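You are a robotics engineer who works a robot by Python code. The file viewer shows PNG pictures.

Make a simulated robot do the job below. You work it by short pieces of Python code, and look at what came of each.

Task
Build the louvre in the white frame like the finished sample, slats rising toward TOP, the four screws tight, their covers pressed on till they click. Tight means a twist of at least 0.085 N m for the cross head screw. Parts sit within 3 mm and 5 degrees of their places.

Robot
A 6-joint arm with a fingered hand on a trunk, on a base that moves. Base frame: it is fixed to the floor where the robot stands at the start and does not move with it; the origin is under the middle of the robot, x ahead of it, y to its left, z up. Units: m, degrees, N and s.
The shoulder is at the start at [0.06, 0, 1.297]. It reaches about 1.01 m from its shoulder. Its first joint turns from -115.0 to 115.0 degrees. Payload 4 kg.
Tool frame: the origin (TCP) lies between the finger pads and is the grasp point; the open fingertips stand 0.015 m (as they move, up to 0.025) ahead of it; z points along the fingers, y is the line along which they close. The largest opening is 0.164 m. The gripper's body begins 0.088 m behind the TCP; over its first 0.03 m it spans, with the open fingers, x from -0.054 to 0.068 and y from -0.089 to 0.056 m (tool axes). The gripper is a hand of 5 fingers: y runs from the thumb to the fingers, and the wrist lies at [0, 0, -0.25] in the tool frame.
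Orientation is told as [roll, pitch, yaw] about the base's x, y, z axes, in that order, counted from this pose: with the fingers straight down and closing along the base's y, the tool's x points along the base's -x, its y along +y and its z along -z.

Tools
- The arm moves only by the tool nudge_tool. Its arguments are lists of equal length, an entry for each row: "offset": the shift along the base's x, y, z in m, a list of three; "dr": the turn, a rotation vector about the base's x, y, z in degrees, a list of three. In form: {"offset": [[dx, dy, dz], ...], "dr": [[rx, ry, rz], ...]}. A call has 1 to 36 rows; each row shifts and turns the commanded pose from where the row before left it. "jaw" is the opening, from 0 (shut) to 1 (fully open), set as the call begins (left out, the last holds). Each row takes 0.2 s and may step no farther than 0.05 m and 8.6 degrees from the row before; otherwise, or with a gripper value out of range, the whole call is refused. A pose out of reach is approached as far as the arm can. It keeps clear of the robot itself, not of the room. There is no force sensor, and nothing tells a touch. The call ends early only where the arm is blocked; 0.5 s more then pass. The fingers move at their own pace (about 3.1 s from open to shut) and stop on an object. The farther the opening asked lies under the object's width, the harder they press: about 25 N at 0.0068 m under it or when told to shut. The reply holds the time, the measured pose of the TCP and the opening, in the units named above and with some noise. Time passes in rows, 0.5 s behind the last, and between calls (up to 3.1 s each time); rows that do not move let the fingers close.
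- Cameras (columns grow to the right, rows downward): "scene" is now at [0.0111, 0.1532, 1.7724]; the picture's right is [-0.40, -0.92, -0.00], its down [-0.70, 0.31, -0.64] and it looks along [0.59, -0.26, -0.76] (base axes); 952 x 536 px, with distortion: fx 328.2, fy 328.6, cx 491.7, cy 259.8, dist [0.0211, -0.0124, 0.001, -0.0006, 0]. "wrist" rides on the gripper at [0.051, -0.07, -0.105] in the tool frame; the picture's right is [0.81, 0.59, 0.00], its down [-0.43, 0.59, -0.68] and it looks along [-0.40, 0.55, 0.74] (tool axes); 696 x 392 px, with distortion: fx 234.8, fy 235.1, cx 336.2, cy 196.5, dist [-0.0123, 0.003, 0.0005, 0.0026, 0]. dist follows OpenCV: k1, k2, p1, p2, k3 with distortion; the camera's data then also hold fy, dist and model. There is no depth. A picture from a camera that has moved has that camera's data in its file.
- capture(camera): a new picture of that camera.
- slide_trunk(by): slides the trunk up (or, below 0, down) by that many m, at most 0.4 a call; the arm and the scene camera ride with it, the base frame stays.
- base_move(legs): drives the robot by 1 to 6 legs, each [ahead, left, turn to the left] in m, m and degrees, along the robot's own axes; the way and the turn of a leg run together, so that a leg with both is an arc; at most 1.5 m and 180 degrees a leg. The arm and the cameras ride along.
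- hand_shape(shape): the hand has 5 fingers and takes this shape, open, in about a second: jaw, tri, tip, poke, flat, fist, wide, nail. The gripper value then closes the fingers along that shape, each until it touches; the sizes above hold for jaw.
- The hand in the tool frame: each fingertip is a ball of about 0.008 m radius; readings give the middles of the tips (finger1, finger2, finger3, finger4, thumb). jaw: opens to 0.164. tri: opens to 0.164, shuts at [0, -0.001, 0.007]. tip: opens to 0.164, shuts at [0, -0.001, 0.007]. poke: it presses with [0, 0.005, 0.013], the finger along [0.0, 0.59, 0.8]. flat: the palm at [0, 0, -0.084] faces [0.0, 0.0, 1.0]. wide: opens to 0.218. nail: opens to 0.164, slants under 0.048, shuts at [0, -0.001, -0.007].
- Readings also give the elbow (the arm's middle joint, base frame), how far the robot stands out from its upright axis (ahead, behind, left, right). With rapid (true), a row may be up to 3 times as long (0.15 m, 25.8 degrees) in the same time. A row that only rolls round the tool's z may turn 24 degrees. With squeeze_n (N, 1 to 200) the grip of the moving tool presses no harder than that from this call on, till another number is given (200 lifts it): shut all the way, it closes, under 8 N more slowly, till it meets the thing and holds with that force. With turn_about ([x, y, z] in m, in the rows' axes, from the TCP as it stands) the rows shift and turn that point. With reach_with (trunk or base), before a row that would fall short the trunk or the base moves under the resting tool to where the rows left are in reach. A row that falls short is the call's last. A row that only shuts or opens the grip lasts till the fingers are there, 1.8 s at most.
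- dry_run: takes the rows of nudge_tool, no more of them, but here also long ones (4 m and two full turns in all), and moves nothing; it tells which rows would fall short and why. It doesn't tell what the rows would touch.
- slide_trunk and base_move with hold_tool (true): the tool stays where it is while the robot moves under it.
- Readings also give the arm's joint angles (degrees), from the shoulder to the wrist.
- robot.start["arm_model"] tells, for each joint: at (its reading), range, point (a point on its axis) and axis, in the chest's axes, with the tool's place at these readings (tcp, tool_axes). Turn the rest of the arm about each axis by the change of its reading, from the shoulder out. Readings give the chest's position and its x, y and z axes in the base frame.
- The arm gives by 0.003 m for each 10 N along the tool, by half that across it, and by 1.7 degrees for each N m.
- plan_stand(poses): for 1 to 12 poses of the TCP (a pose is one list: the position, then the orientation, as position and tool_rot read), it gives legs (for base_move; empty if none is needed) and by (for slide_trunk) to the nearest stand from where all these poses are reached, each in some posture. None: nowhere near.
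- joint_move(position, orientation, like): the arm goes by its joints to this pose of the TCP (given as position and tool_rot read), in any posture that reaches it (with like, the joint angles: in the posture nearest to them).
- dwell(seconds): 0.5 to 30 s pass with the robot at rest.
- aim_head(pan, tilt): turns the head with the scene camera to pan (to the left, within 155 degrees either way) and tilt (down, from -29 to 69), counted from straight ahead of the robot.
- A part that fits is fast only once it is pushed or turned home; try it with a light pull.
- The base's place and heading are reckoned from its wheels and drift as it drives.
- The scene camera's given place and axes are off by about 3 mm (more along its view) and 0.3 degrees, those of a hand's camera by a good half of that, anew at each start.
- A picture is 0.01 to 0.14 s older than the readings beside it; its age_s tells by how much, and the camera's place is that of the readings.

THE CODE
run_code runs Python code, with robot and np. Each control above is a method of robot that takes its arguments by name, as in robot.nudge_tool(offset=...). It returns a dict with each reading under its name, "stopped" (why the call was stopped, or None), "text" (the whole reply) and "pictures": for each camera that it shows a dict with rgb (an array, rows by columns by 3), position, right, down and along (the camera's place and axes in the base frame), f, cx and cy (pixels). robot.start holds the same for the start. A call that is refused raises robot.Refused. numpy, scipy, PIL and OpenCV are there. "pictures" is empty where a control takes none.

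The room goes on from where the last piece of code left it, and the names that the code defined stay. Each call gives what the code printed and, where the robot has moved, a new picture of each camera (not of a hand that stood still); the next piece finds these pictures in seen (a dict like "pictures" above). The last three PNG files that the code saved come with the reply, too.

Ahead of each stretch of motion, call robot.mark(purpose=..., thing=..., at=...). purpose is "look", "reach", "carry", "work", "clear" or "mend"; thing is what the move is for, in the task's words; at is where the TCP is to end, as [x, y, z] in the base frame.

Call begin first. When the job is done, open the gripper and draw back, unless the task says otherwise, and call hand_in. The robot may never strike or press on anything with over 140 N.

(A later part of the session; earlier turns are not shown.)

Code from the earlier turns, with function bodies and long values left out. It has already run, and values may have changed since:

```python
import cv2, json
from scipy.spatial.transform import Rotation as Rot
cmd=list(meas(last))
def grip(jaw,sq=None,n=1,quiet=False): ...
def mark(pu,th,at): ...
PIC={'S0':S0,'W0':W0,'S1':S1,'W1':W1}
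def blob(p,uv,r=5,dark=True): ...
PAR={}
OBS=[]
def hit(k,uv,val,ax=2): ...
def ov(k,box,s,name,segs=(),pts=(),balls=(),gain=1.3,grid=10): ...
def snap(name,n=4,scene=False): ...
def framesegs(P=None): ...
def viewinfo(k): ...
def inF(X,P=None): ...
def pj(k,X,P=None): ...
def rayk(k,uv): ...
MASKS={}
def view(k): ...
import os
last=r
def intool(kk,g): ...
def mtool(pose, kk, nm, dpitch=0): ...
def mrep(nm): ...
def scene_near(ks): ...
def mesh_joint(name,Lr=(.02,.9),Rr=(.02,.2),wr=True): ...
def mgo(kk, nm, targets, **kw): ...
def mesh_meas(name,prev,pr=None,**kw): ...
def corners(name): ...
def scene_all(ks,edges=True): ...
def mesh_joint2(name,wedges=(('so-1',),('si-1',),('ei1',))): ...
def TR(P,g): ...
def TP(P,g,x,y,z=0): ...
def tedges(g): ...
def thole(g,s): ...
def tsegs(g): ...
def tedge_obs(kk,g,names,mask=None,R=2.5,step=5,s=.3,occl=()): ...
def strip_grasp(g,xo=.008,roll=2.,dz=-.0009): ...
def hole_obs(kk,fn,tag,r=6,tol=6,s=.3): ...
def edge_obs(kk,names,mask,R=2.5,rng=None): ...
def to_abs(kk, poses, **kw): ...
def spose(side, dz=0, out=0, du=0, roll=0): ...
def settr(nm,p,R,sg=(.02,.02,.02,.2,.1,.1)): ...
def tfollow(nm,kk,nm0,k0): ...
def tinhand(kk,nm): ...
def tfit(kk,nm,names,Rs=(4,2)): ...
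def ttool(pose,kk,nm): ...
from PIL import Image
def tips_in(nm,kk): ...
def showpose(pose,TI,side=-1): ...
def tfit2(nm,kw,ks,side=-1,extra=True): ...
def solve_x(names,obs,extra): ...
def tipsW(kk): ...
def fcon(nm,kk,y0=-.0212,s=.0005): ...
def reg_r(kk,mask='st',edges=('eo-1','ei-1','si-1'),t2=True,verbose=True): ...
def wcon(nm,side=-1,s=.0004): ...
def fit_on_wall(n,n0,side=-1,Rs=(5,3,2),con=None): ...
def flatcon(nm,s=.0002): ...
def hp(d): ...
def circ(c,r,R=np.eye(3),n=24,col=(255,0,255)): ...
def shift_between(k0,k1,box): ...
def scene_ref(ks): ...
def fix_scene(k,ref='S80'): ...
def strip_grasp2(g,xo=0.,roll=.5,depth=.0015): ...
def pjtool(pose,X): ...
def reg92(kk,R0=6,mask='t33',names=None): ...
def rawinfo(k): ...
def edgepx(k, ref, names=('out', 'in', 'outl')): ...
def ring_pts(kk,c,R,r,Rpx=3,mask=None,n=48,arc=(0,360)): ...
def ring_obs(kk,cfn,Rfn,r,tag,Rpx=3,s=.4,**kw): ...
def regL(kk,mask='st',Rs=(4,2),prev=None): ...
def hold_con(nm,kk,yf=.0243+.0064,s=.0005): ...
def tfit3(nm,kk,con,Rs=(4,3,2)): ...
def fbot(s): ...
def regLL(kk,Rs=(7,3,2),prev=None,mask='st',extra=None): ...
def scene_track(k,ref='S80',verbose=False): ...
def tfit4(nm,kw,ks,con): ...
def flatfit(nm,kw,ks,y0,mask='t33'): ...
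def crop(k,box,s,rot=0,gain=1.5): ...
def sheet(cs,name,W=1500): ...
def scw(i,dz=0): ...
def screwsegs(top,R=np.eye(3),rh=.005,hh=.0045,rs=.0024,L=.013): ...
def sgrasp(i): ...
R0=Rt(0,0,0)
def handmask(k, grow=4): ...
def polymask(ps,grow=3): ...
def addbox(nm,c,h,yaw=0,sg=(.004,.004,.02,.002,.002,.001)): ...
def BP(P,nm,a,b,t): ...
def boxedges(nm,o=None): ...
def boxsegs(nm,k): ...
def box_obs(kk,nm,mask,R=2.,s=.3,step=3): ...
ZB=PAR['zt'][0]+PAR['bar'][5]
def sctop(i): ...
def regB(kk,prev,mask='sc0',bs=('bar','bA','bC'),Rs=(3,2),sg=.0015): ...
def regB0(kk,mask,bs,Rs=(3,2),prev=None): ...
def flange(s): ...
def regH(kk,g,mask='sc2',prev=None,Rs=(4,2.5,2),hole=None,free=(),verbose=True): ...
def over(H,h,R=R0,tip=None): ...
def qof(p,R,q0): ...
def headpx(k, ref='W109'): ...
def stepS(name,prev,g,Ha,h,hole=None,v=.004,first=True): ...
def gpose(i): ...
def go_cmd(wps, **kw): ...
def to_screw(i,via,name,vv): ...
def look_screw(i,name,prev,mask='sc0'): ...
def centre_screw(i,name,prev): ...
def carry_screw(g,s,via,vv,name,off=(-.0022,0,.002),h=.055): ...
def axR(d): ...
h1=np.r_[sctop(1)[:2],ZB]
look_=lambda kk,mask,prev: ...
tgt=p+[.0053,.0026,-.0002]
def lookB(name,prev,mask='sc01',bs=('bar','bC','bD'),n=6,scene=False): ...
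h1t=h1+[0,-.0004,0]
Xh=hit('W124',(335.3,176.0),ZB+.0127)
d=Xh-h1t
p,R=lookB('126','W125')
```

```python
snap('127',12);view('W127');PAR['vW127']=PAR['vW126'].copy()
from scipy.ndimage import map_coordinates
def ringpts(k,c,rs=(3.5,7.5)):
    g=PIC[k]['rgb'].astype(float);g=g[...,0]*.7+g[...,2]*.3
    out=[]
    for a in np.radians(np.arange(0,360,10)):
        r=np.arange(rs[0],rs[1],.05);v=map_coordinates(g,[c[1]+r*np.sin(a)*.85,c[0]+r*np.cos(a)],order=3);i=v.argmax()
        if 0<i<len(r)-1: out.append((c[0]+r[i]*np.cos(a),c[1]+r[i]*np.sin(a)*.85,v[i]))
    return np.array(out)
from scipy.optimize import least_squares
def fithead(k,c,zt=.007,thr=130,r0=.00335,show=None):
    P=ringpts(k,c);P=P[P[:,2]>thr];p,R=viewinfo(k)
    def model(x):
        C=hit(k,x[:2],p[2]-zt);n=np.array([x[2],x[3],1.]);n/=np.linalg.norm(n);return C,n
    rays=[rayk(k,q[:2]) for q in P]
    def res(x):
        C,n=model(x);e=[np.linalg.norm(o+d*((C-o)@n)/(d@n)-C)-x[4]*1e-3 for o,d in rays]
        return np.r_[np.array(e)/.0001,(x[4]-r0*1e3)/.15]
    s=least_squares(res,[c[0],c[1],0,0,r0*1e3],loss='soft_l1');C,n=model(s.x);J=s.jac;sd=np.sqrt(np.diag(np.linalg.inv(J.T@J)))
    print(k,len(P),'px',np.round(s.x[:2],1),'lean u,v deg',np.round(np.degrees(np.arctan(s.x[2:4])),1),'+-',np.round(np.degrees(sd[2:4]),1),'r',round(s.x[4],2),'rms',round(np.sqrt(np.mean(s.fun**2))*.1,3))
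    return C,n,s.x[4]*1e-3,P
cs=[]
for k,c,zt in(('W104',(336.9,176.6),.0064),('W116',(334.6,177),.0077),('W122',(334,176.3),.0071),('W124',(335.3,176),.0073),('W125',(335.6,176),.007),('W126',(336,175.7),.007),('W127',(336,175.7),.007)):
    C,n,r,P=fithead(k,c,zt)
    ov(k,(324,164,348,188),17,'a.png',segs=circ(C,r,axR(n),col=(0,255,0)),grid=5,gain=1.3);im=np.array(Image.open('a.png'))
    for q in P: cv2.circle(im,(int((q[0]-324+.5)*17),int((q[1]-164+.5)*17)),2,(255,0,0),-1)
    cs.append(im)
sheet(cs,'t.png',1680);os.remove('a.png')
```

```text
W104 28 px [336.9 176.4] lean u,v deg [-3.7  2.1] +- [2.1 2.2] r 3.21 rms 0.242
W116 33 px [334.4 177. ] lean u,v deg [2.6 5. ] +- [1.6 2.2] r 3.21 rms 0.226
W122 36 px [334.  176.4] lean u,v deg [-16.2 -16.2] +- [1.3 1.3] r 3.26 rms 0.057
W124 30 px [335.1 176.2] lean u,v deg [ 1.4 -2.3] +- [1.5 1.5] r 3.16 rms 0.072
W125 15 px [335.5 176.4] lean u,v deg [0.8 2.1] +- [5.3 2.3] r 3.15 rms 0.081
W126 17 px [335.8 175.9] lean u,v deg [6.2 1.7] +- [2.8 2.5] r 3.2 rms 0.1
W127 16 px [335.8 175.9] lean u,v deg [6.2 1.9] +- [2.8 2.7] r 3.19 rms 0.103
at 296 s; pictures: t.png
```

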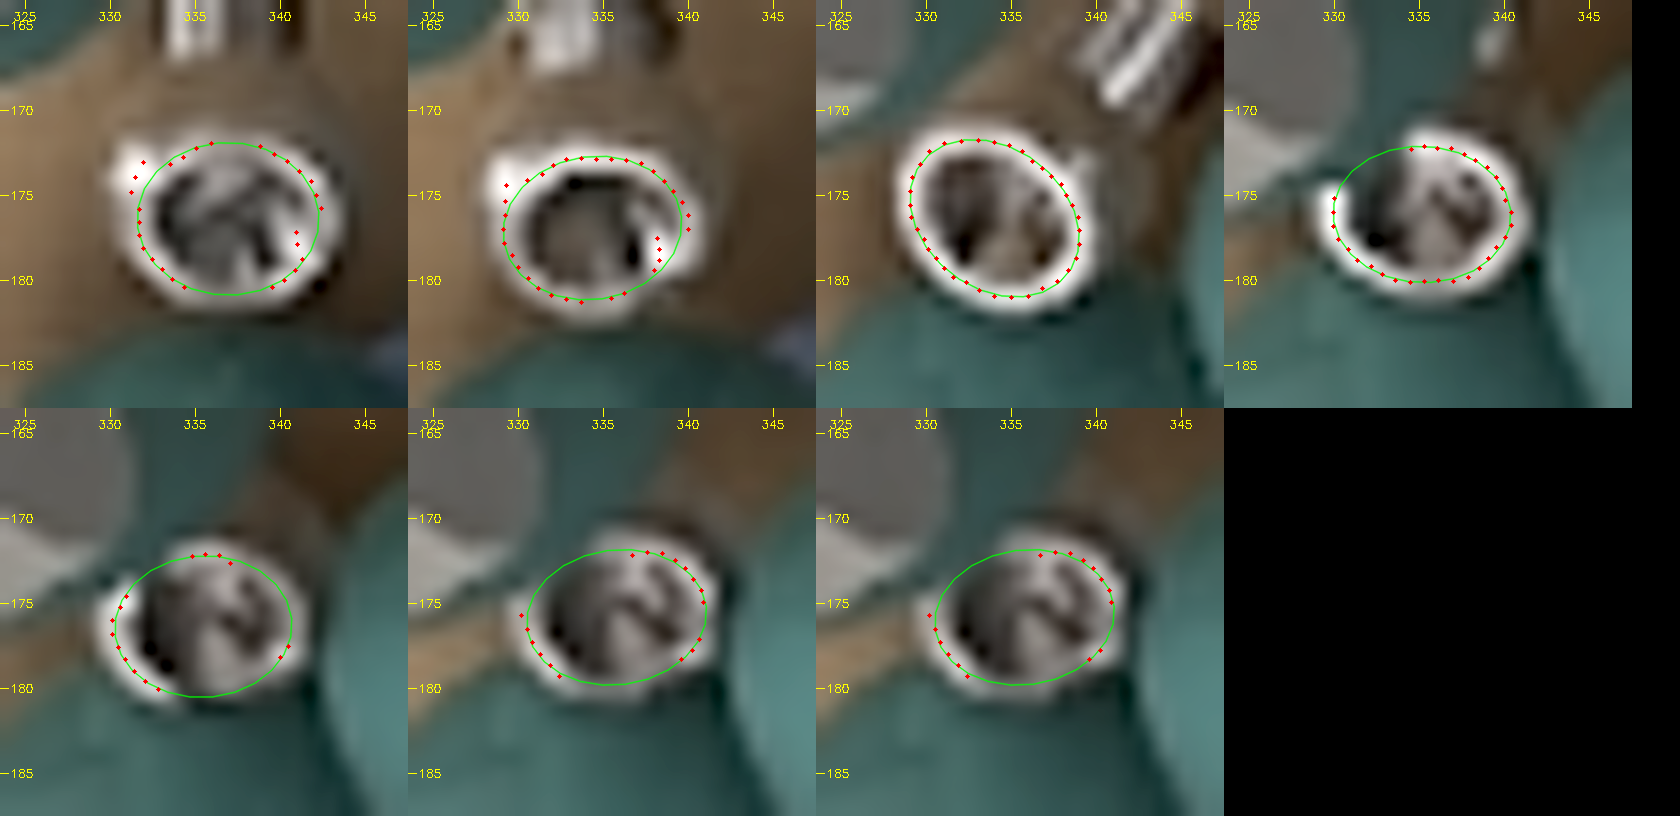

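```python
MASKS['sc02']=MASKS['sc01']|MASKS['sc2']
def carry2(g,s,via,vv,name,off=(-.0022,0,.002),h=.055,mask='sc02'):
    H=thole(g,s)(PAR);mark('carry','screw',H+[0,0,.021]);c=cmd[0].copy()
    wps=[(c+[0,.002,.022],R0)]+via+[(H+off+[-.002,-.003,h],R0)]
    go_cmd(wps,v=[.015]+vv,blend=.7,hold=1)
    kk='W'+name;snap(name,8,scene=True);view(kk);PAR['v'+kk][:]=[.0015,0,.001,0,0,0]
    p,R=regH(kk,g,mask,Rs=(4,2.5,2));b=np.array(blob(PIC[kk],blob(PIC[kk],pj(kk,H)[0],7),7));Hs=hit(kk,b,PAR[g][2])
    print(kk,'t',last['clock'],'reg-cmd',np.round((p-PIC[kk]['cmd'][0])*1e3,1),'reg-raw',np.round((p-rawinfo(kk)[0])*1e3,1),'blob',np.round(b,1),'hole',np.round(np.array(inF(Hs))*1e3,1),'model',np.round(np.array(inF(H))*1e3,1),'in tool',np.round(R.T@(Hs-p)*1e3,1),last['gripper_width'])
    ov(kk,(0,0,696,392),2,'w.png',segs=tsegs(g)+framesegs()[:4]+framesegs()[8:12],grid=50,gain=1.3)
    x,y=int(b[0]),int(b[1]);ov(kk,(x-10,y-10,x+10,y+10),28,'a.png',segs=circ(H,.0031)+circ(H-[0,0,.004],.0021,col=(255,255,0)),grid=5,gain=2.)
    sheet([np.array(Image.open('a.png')),crop(kk,(x-10,y-10,x+10,y+10),28,gain=2.),crop(kk,(315,155,355,195),14,gain=1.3)],'t.png',1680);os.remove('a.png')
    return Hs
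Hfr=thole('tR',1)(PAR);print(Hfr)
Hs=carry2('tR',1,[(np.array([-.085,-.385,.948]),R0),(np.array([.075,-.195,.962]),R0)],[.035,.048,.025],'128')
```

```text
[ 0.1078 -0.1577  0.8989]
vW128 [ 2.4  0.9  1.6 -1.1 -0.6  1. ] +- [0.5 0.4 0.8 2.3 2.3 1.3]

[('ttRin', 14), ('ttRout', 14), ('@eo1', 14), ('@ei1', 7)]
W128 t 299.6 reg-cmd [ 4.5  0.5 -1.2] reg-raw [ 2.9  0.8 -0.5] blob [339.5 136.1] hole [ 121.7 -159.5    4. ] model [ 119.7 -158.2    4. ] in tool [ 1.1  1.7 55.8] 0.0093
at 300 s; pictures: scene, wrist, w.png, t.png
```

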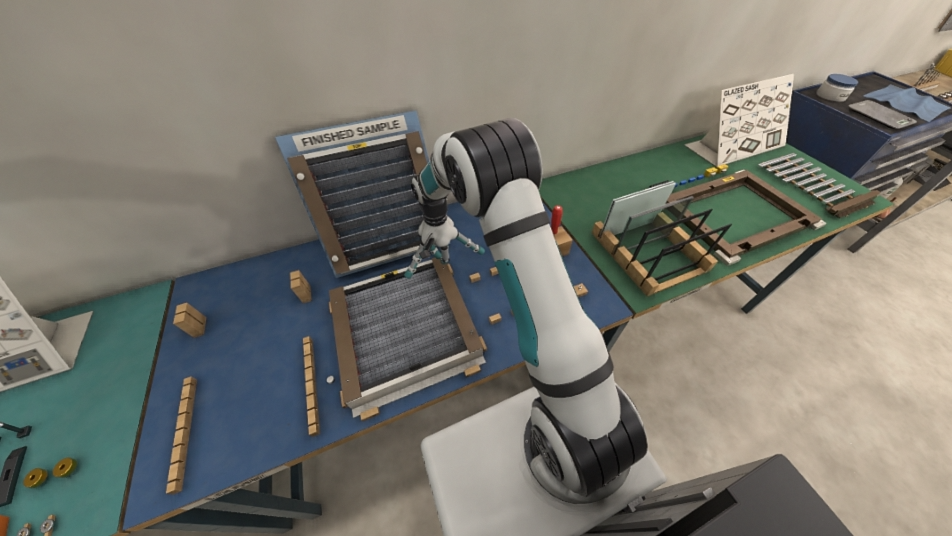

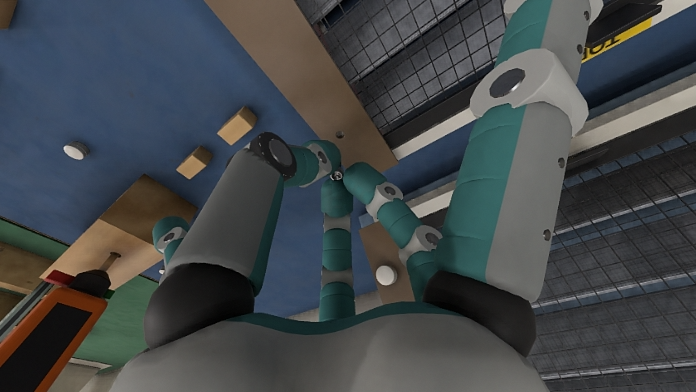

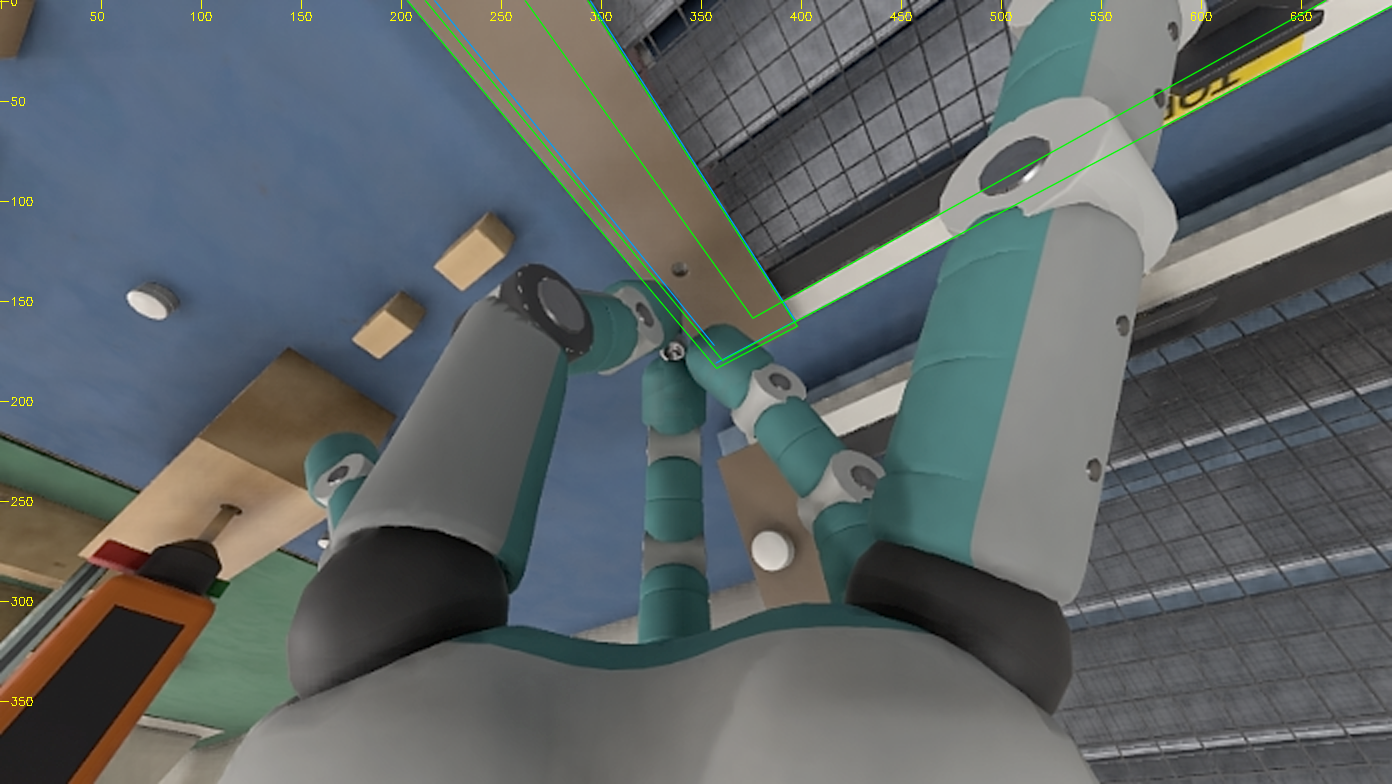

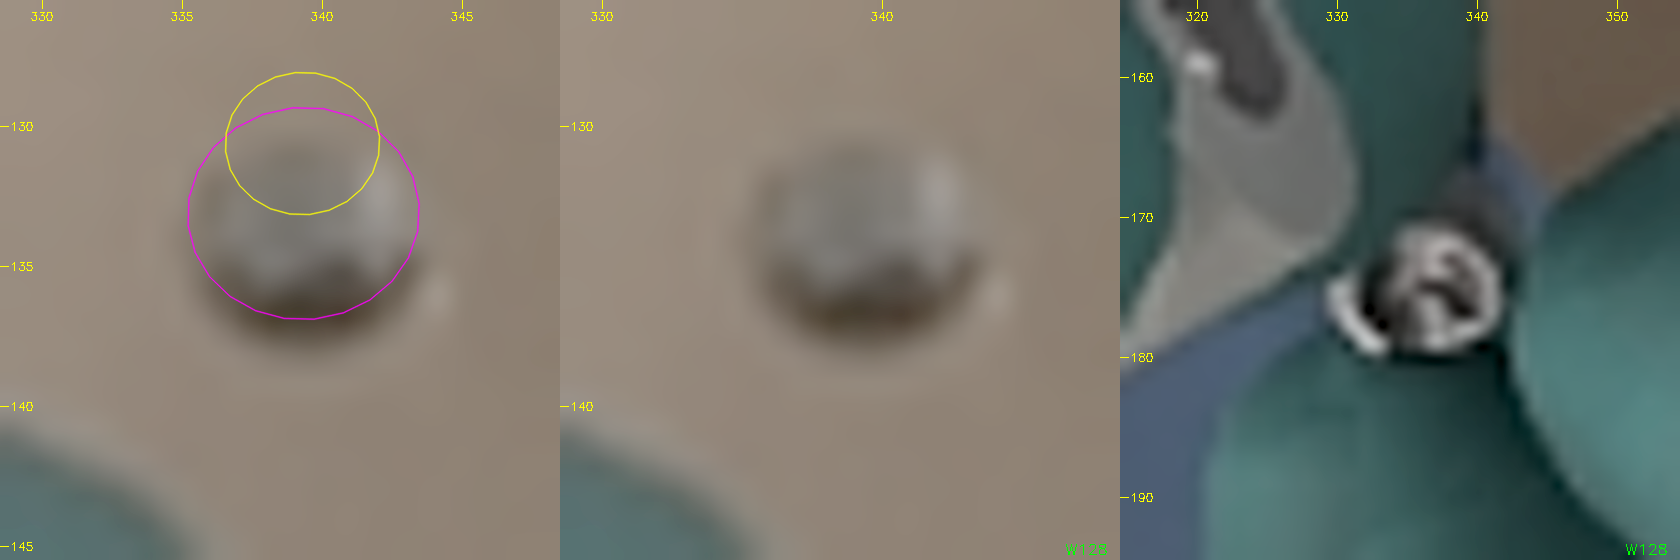

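```python
C,n,r,P=fithead('W128',(335.8,175),.0068,thr=100)
ov('W128',(324,164,348,188),25,'a.png',segs=circ(C,r,axR(n),col=(0,255,0)),grid=5,gain=1.3);im=np.array(Image.open('a.png'))
for q in P: cv2.circle(im,(int((q[0]-324+.5)*25),int((q[1]-164+.5)*25)),2,(255,0,0),-1)
ov('W128',(310,100,420,185),9,'a.png',segs=tsegs('tR')+framesegs()[:4]+framesegs()[8:12]+circ(Hfr,.0031),grid=10,gain=1.6)
sheet([im,np.array(Image.open('a.png'))],'t.png',1680);os.remove('a.png')
for k,uv in(('W128',(339.5,134.2)),('W118',(339.8,138.2))):
    Hs=hit(k,uv,PAR['tR'][2]);p,R=viewinfo(k);print(k,np.round((Hs-Hfr)*1e3,2),np.round(p,4),np.round((p-PIC[k]['cmd'][0])*1e3,1),np.round(R.T@(Hs-p)*1e3,1))
print(PAR['tR'],PAR['tL'])
for k in['W108','W109','W110','W111','W112','W113','W114']: print(k,np.round((viewinfo(k)[0]-PIC[k]['cmd'][0])*1e3,1),np.round((viewinfo(k)[0]-rawinfo(k)[0])*1e3,1))
```

```text
W128 24 px [335.7 175.6] lean u,v deg [10.9 -2.4] +- [1.5 1.7] r 3.23 rms 0.134
W128 [ 0.75 -0.38  0.04] [ 0.108  -0.1602  0.9548] [ 4.5  0.5 -1.2] [ 2.1  0.5 55.8]
W118 [-0.7   0.3   0.04] [ 0.1037 -0.1579  0.9545] [ 0.1  2.8 -1.4] [ 0.4  3.2 55.6]
[-0.0122 -0.1567  0.899   0.0005  0.0003 -0.008 ] [-0.0102  0.1593  0.8987  0.      0.      3.1365]
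W108 [ 0.9  0.2 -3.4] [ 1.8  0.4 -2. ]
W109 [ 2.8 -0.5 -1.7] [ 1.7 -0.6 -1. ]
W110 [ 3.2 -0.2 -1.3] [ 2.   0.5 -0.6]
W111 [ 3.3 -0.1 -0.7] [ 1.6  1.4 -1. ]
W112 [ 2.7 -0.4 -0.7] [ 2.2 -0.4 -0.2]
W113 [ 2.7 -0.6 -2.2] [ 3.2  0.1 -1.9]
W114 [ 2.4 -0.  -1. ] [ 4.6 -0.6  0.1]
at 300 s; pictures: t.png
```

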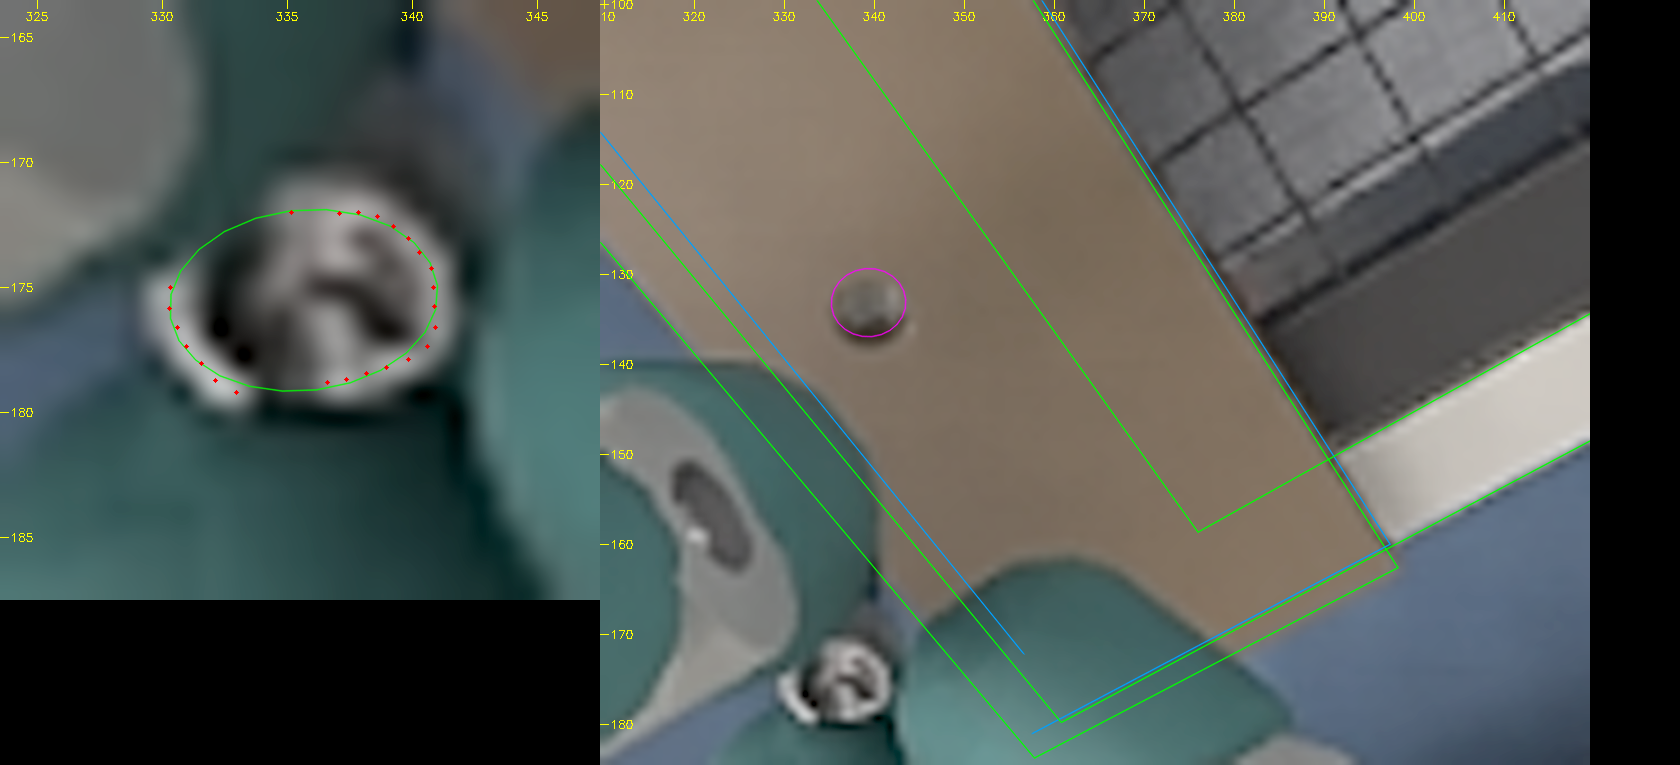

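```python
def headov(k,c,zt,lean,box=(324,158,350,186),s=16,gain=1.8):
    p,R=viewinfo(k);C=hit(k,c,p[2]-zt);n=np.r_[np.tan(np.radians(lean)),1.];n/=np.linalg.norm(n);A=axR(n)
    ov(k,box,s,'a.png',segs=circ(C,.00325,A,col=(0,255,0))+circ(C-n*.0037,.00475,A,col=(0,160,255))+circ(C-n*.0157,.0025,A,col=(255,0,0)),grid=5,gain=gain);im=np.array(Image.open('a.png'));os.remove('a.png')
    cv2.putText(im,k+str(lean),(5,im.shape[0]-6),0,.5,(0,255,0),1);return im
bx=(324,158,350,186)
sheet([headov('W104',(336.9,176.4),.0064,(0,0)),crop('W104',bx,16,gain=1.8),headov('W122',(334,176.4),.0071,(-21,-18)),crop('W122',bx,16,gain=1.8),
 headov('W125',(335.5,176.2),.007,(1,2)),crop('W125',bx,16,gain=1.8),headov('W126',(335.8,175.9),.007,(5,0)),crop('W126',bx,16,gain=1.8),
 headov('W128',(335.7,175.6),.0075,(0,0)),headov('W128',(335.7,175.6),.0075,(5,0)),headov('W128',(335.7,175.6),.0075,(11,-2)),crop('W128',bx,16,gain=1.8)],'t.png',1680)
```

```text
at 300 s; pictures: t.png
```

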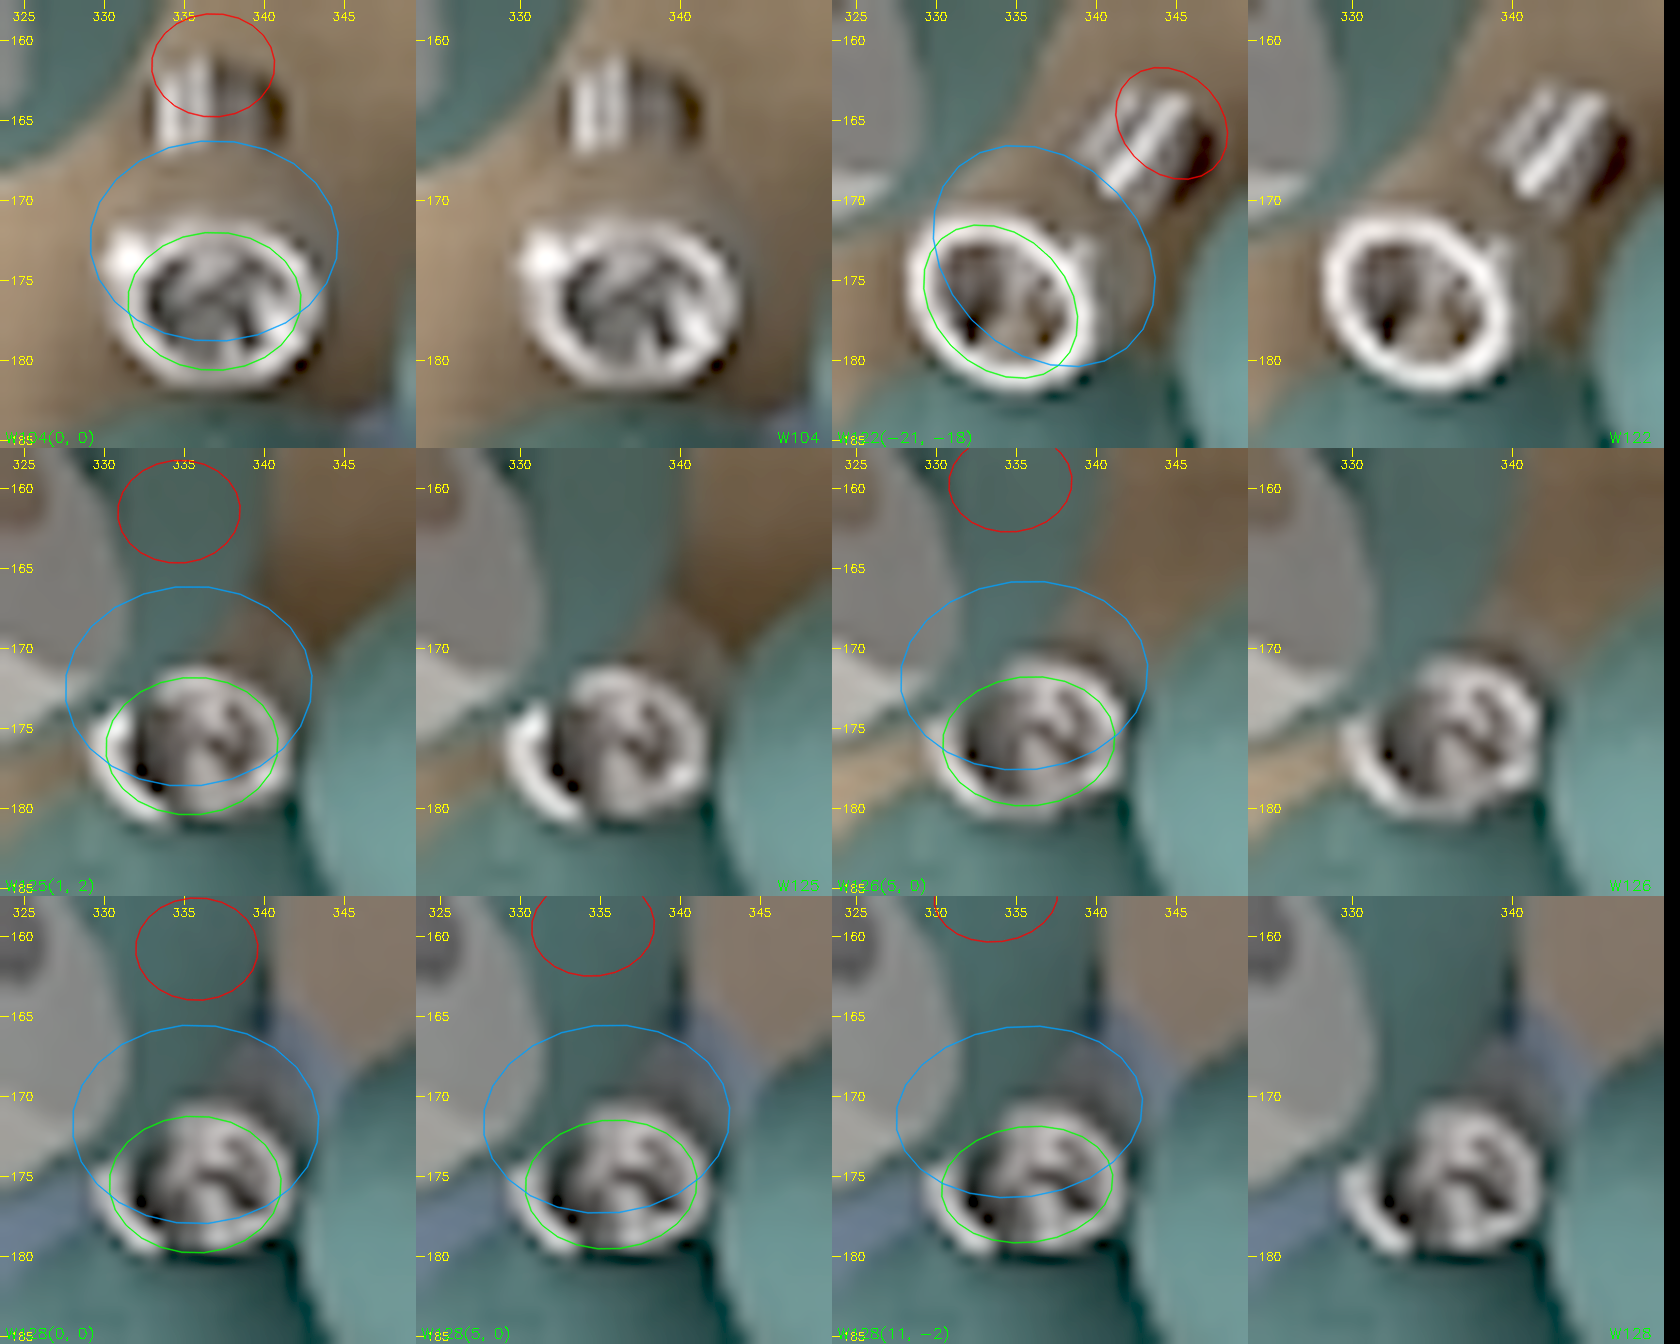

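```python
Ha=Hfr+[.0007,-.0003,0];TIPL=np.array([-.0011,-.0006,0])
def step2(name,prev,g,Ha,h,tip,v=.004,mask='sc02',ref='W128',first=True,box=(329,169,343,182)):
    kk='W'+name;p,R=viewinfo('W'+prev);t=over(Ha,h,R,tip)
    w=[(np.r_[t[:2],p[2]+.3*(t[2]-p[2])],R)] if first and np.linalg.norm(t[:2]-p[:2])>.0004 else []
    to_abs('W'+prev,w+[(t,R)],v=v,w=3.)
    snap(name,8);p,R=regH(kk,g,mask,prev='W'+prev,Rs=(3,2),verbose=False)
    print(kk,'reg-cmd',np.round((p-PIC[kk]['cmd'][0])*1e3,1),'hole in tool',np.round(R.T@(Ha-p)*1e3,1),'head px',np.round(shift_between(ref,kk,box),2),last['gripper_width'],[(o[5],len(o[3])) for o in OBS if o[1]==kk])
step2('129','128','tR',Ha,.0275,TIPL,v=.011)
ov('W129',(270,90,430,200),6,'a.png',segs=tsegs('tR')+framesegs()[:4]+framesegs()[8:12]+circ(Ha,.0031),grid=10,gain=1.6)
sheet([np.array(Image.open('a.png')),crop('W129',(322,158,350,186),22,gain=1.5)],'t.png',1680);os.remove('a.png')
```

```text
t 301.1 p [ 0.1056 -0.1573  0.9271] off mm [-3.4 -0.4  0.7] deg [0.01 0.02 0.02] w 0.0092 stop None
W129 reg-cmd [ 2.8  0.2 -0.9] hole in tool [-0.9  1.1 27.7] head px [-0.16 -0.07] 0.0092 [('ttRin', 14), ('ttRout', 14), ('@eo1', 14), ('@ei1', 6)]
at 301 s; pictures: scene, wrist, t.png
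```

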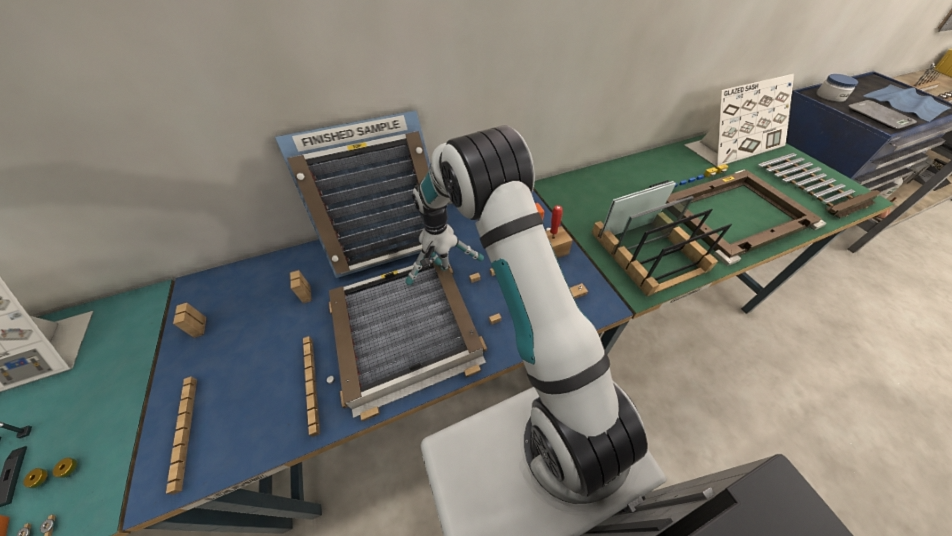

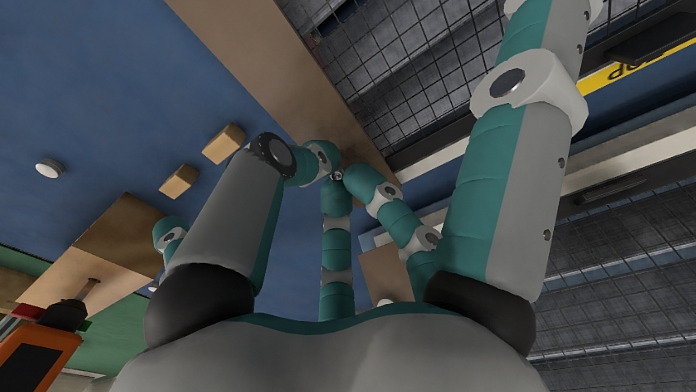

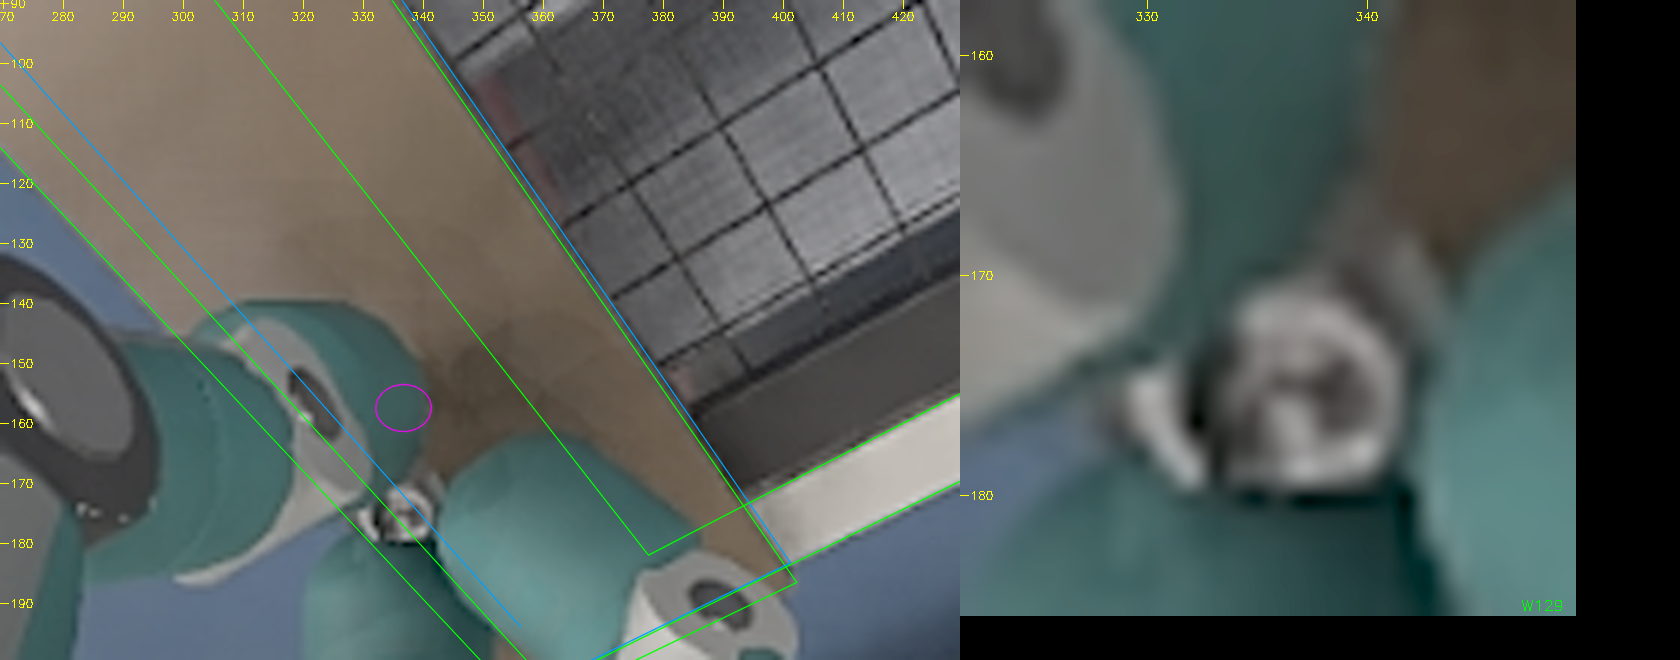

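```python
TIPL=np.array([-.0011,-.0003,0])
step2('130','129','tR',Ha,.025,TIPL,v=.004)
sheet([crop(k,(322,158,350,186),20,gain=1.5) for k in('W128','W129','W130')],'t.png',1680)
```

```text
t 301.7 p [ 0.1063 -0.1575  0.9244] off mm [-2.4 -0.6  0.4] deg [-0.1   0.08  0.26] w 0.0093 stop None
W130 reg-cmd [ 2.9  0.2 -0.5] hole in tool [-1.1 -0.5 25.4] head px [-0.1  0.5] 0.0093 [('ttRin', 14), ('ttRout', 14), ('@eo1', 14), ('@ei1', 10)]
at 302 s; pictures: scene, wrist, t.png
```

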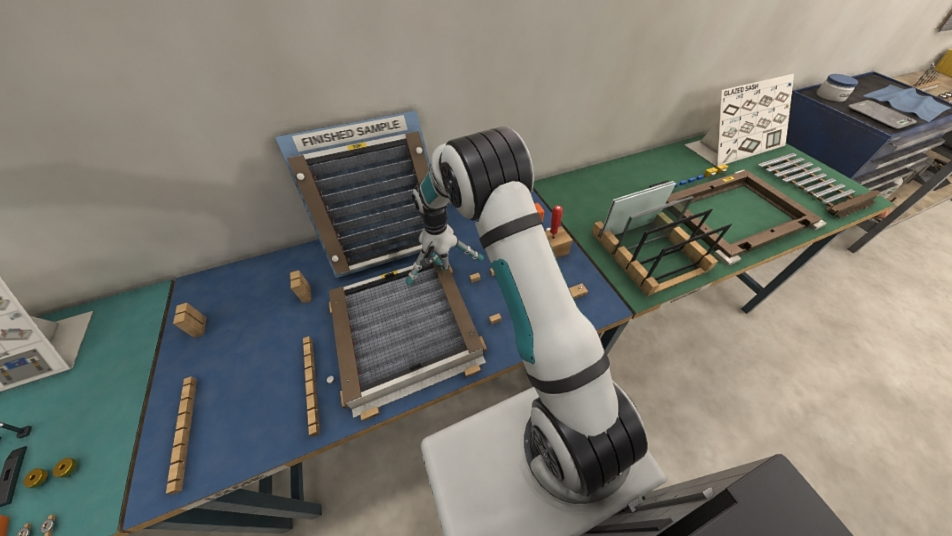

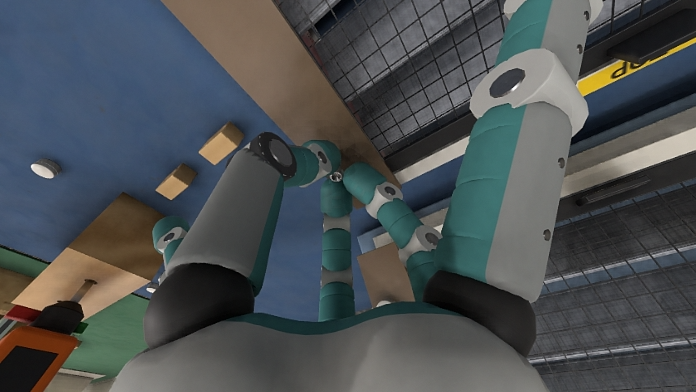

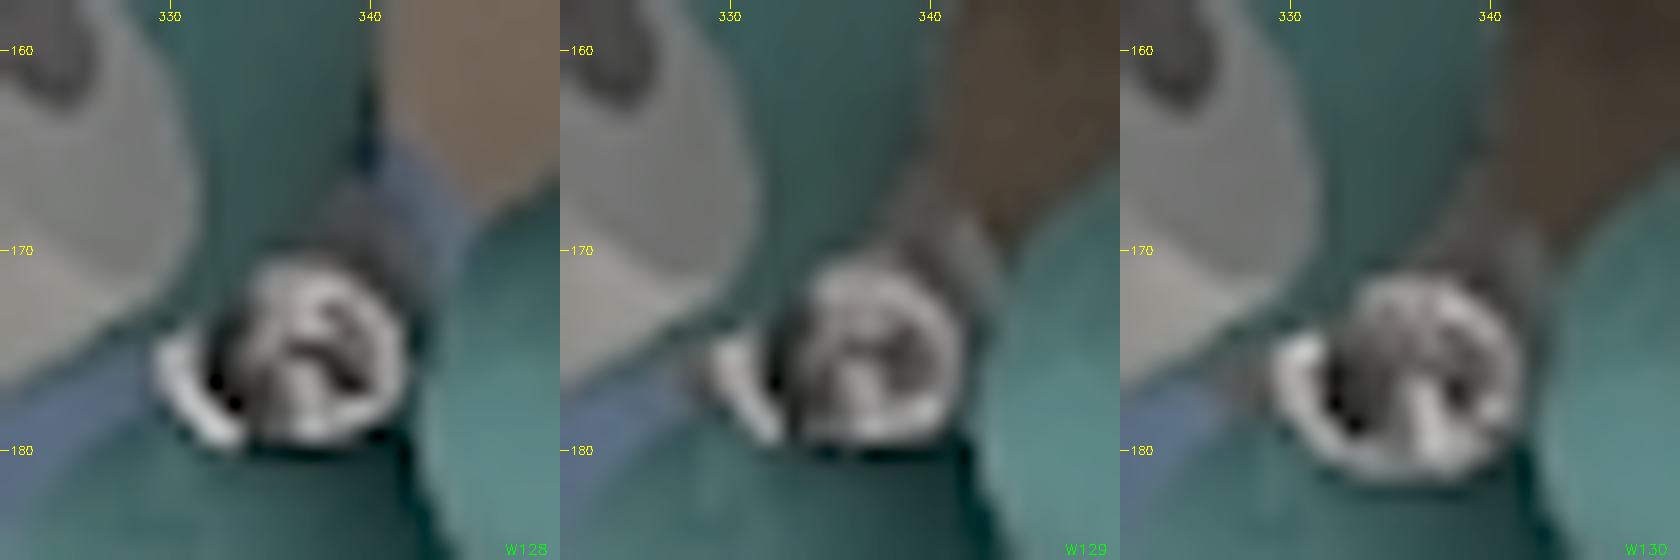

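```python
fithead('W130',(335.2,176.3),.007,thr=100)
step2('131','130','tR',Ha,.024,TIPL,v=.004,ref='W130',first=False)
fithead('W131',(335.2,176.5),.007,thr=100)
sheet([crop(k,(322,158,350,186),20,gain=1.5) for k in('W129','W130','W131')],'t.png',1680)
```

```text
W130 21 px [335.4 176.3] lean u,v deg [3.4 4.4] +- [2.3 2.6] r 3.07 rms 0.123
t 302.5 p [ 0.1053 -0.1568  0.923 ] off mm [-3.5  0.1  0.1] deg [0.   0.2  0.15] w 0.0093 stop None
W131 reg-cmd [ 3.  -0.  -1.4] hole in tool [-0.9 -0.4 23.1] head px [-1.65  1.56] 0.0093 [('ttRin', 14), ('ttRout', 14), ('@eo1', 14), ('@ei1', 10)]
W131 20 px [335.4 178.5] lean u,v deg [-3.1 -4.8] +- [3.5 2. ] r 3.32 rms 0.394
at 303 s; pictures: scene, wrist, t.png
```

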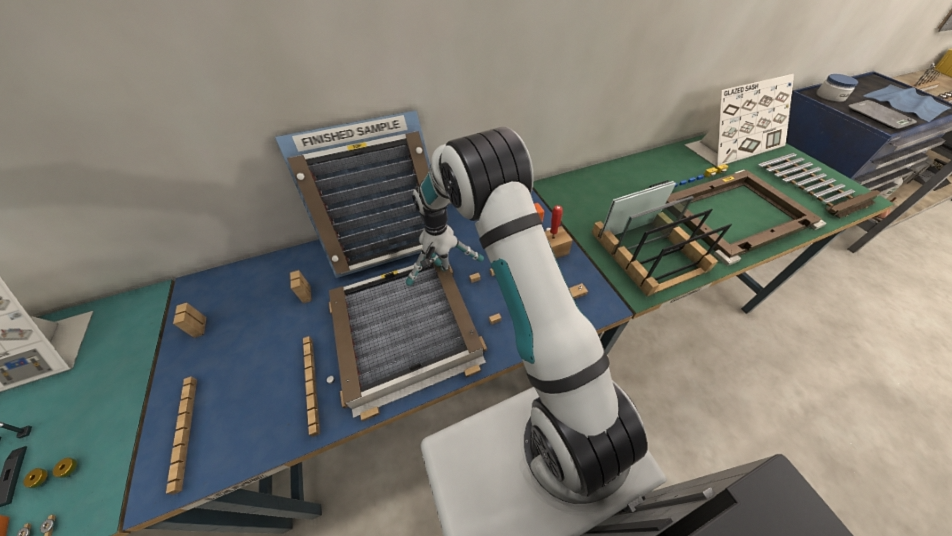

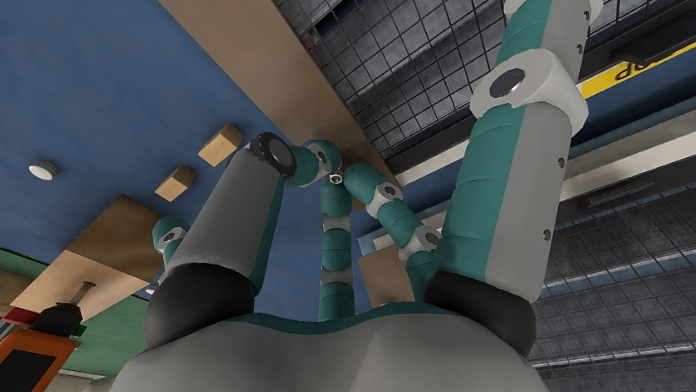

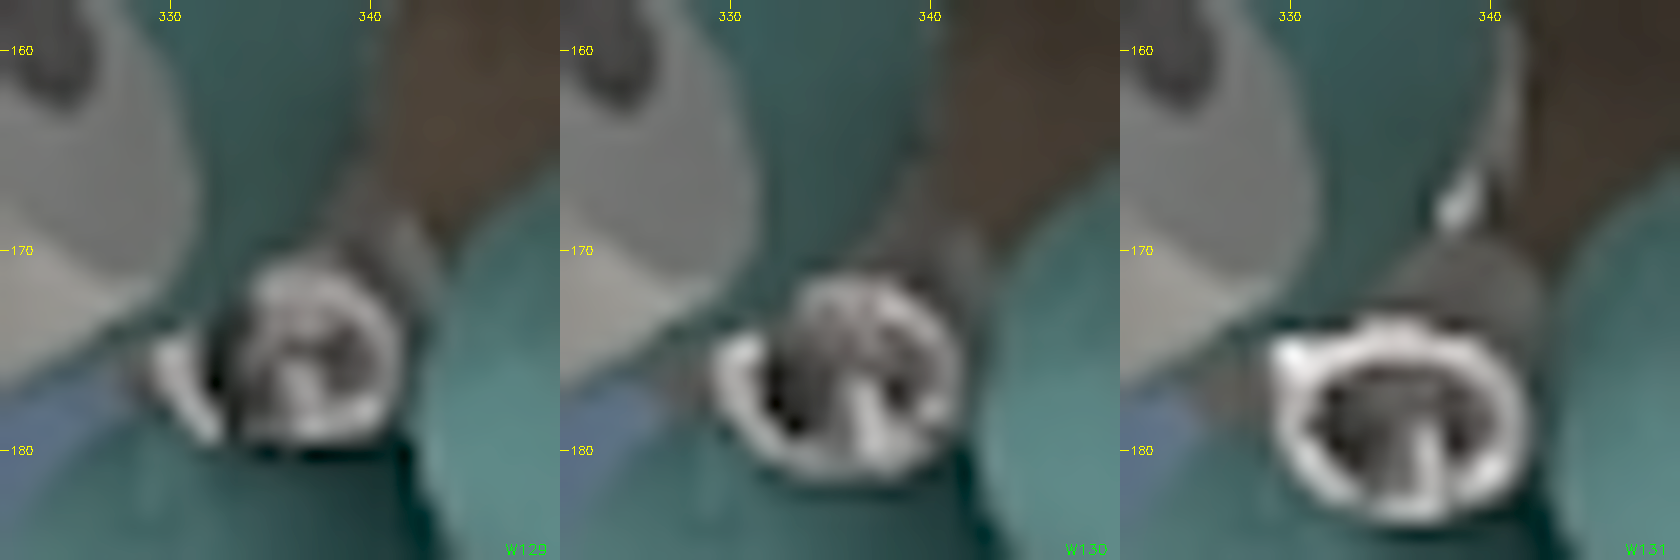

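```python
snap('132',16);view('W132');PAR['vW132']=PAR['vW131'].copy()
bx=(322,146,352,188)
p,R=viewinfo('W132');C=hit('W132',(335.5,178.7),Ha[2]+.0184);print(np.round((C-Ha)*1e3,1),pj('W132',Ha))
ov('W132',bx,19,'a.png',segs=circ(Ha,.0031)+circ(C,.00325,col=(0,255,0))+circ(C-[0,0,.0037],.00475,col=(0,160,255))+circ(C-[0,0,.0184],.0025,col=(255,0,0)),grid=5,gain=2.2)
sheet([np.array(Image.open('a.png')),crop('W132',bx,19,gain=2.2),crop('W130',(324,146,350,188),19,gain=2.2)],'t.png',1680);os.remove('a.png')
```

```text
[ 0.9 -0.4 18.4] [[335.3612 159.9049]]
at 303 s; pictures: t.png
```

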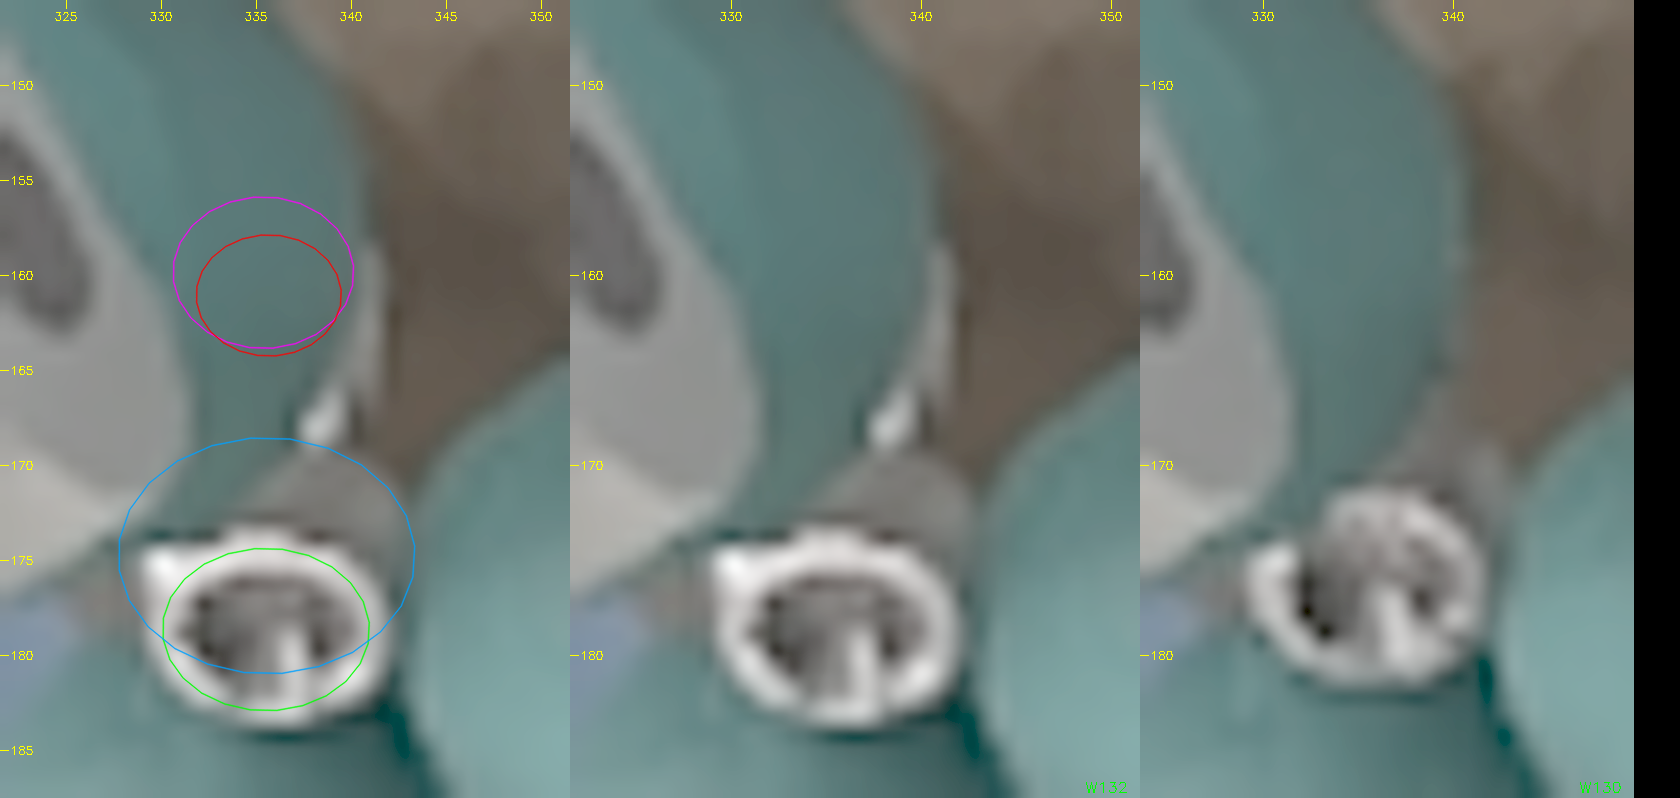

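```python
TIPL=np.array([.0004,.0007,0])
p,R=viewinfo('W131');t=over(Ha,.0247,R,TIPL)
to_abs('W131',[(p+[0,0,.0014],R),(t,R)],v=.004)
snap('133',12);p,R=regH('W133','tR','sc02',prev='W131',Rs=(3,2),verbose=False)
print('reg-cmd',np.round((p-PIC['W133']['cmd'][0])*1e3,1),'hole in tool',np.round(R.T@(Ha-p)*1e3,1),pj('W133',Ha),np.round(shift_between('W132','W133',(329,172,343,185)),2))
ov('W133',bx,19,'a.png',segs=circ(Ha,.0031)+circ(Ha+[0,0,p[2]-Ha[2]-.0231],.0025,col=(255,0,0)),grid=5,gain=2.2)
sheet([np.array(Image.open('a.png')),crop('W133',bx,19,gain=2.2),crop('W132',(324,146,350,188),19,gain=2.2)],'t.png',1680);os.remove('a.png')
```

```text
t 303.2 p [ 0.1034 -0.1585  0.9243] off mm [-4.4 -0.1  0.7] deg [0.18 0.1  0.09] w 0.0093 stop None
reg-cmd [ 1.9 -0.2 -1.5] hole in tool [ 0.5  1.7 24.6] [[338.9781 159.827 ]] [ 0.28 -0.66]
at 303 s; pictures: scene, wrist, t.png
```

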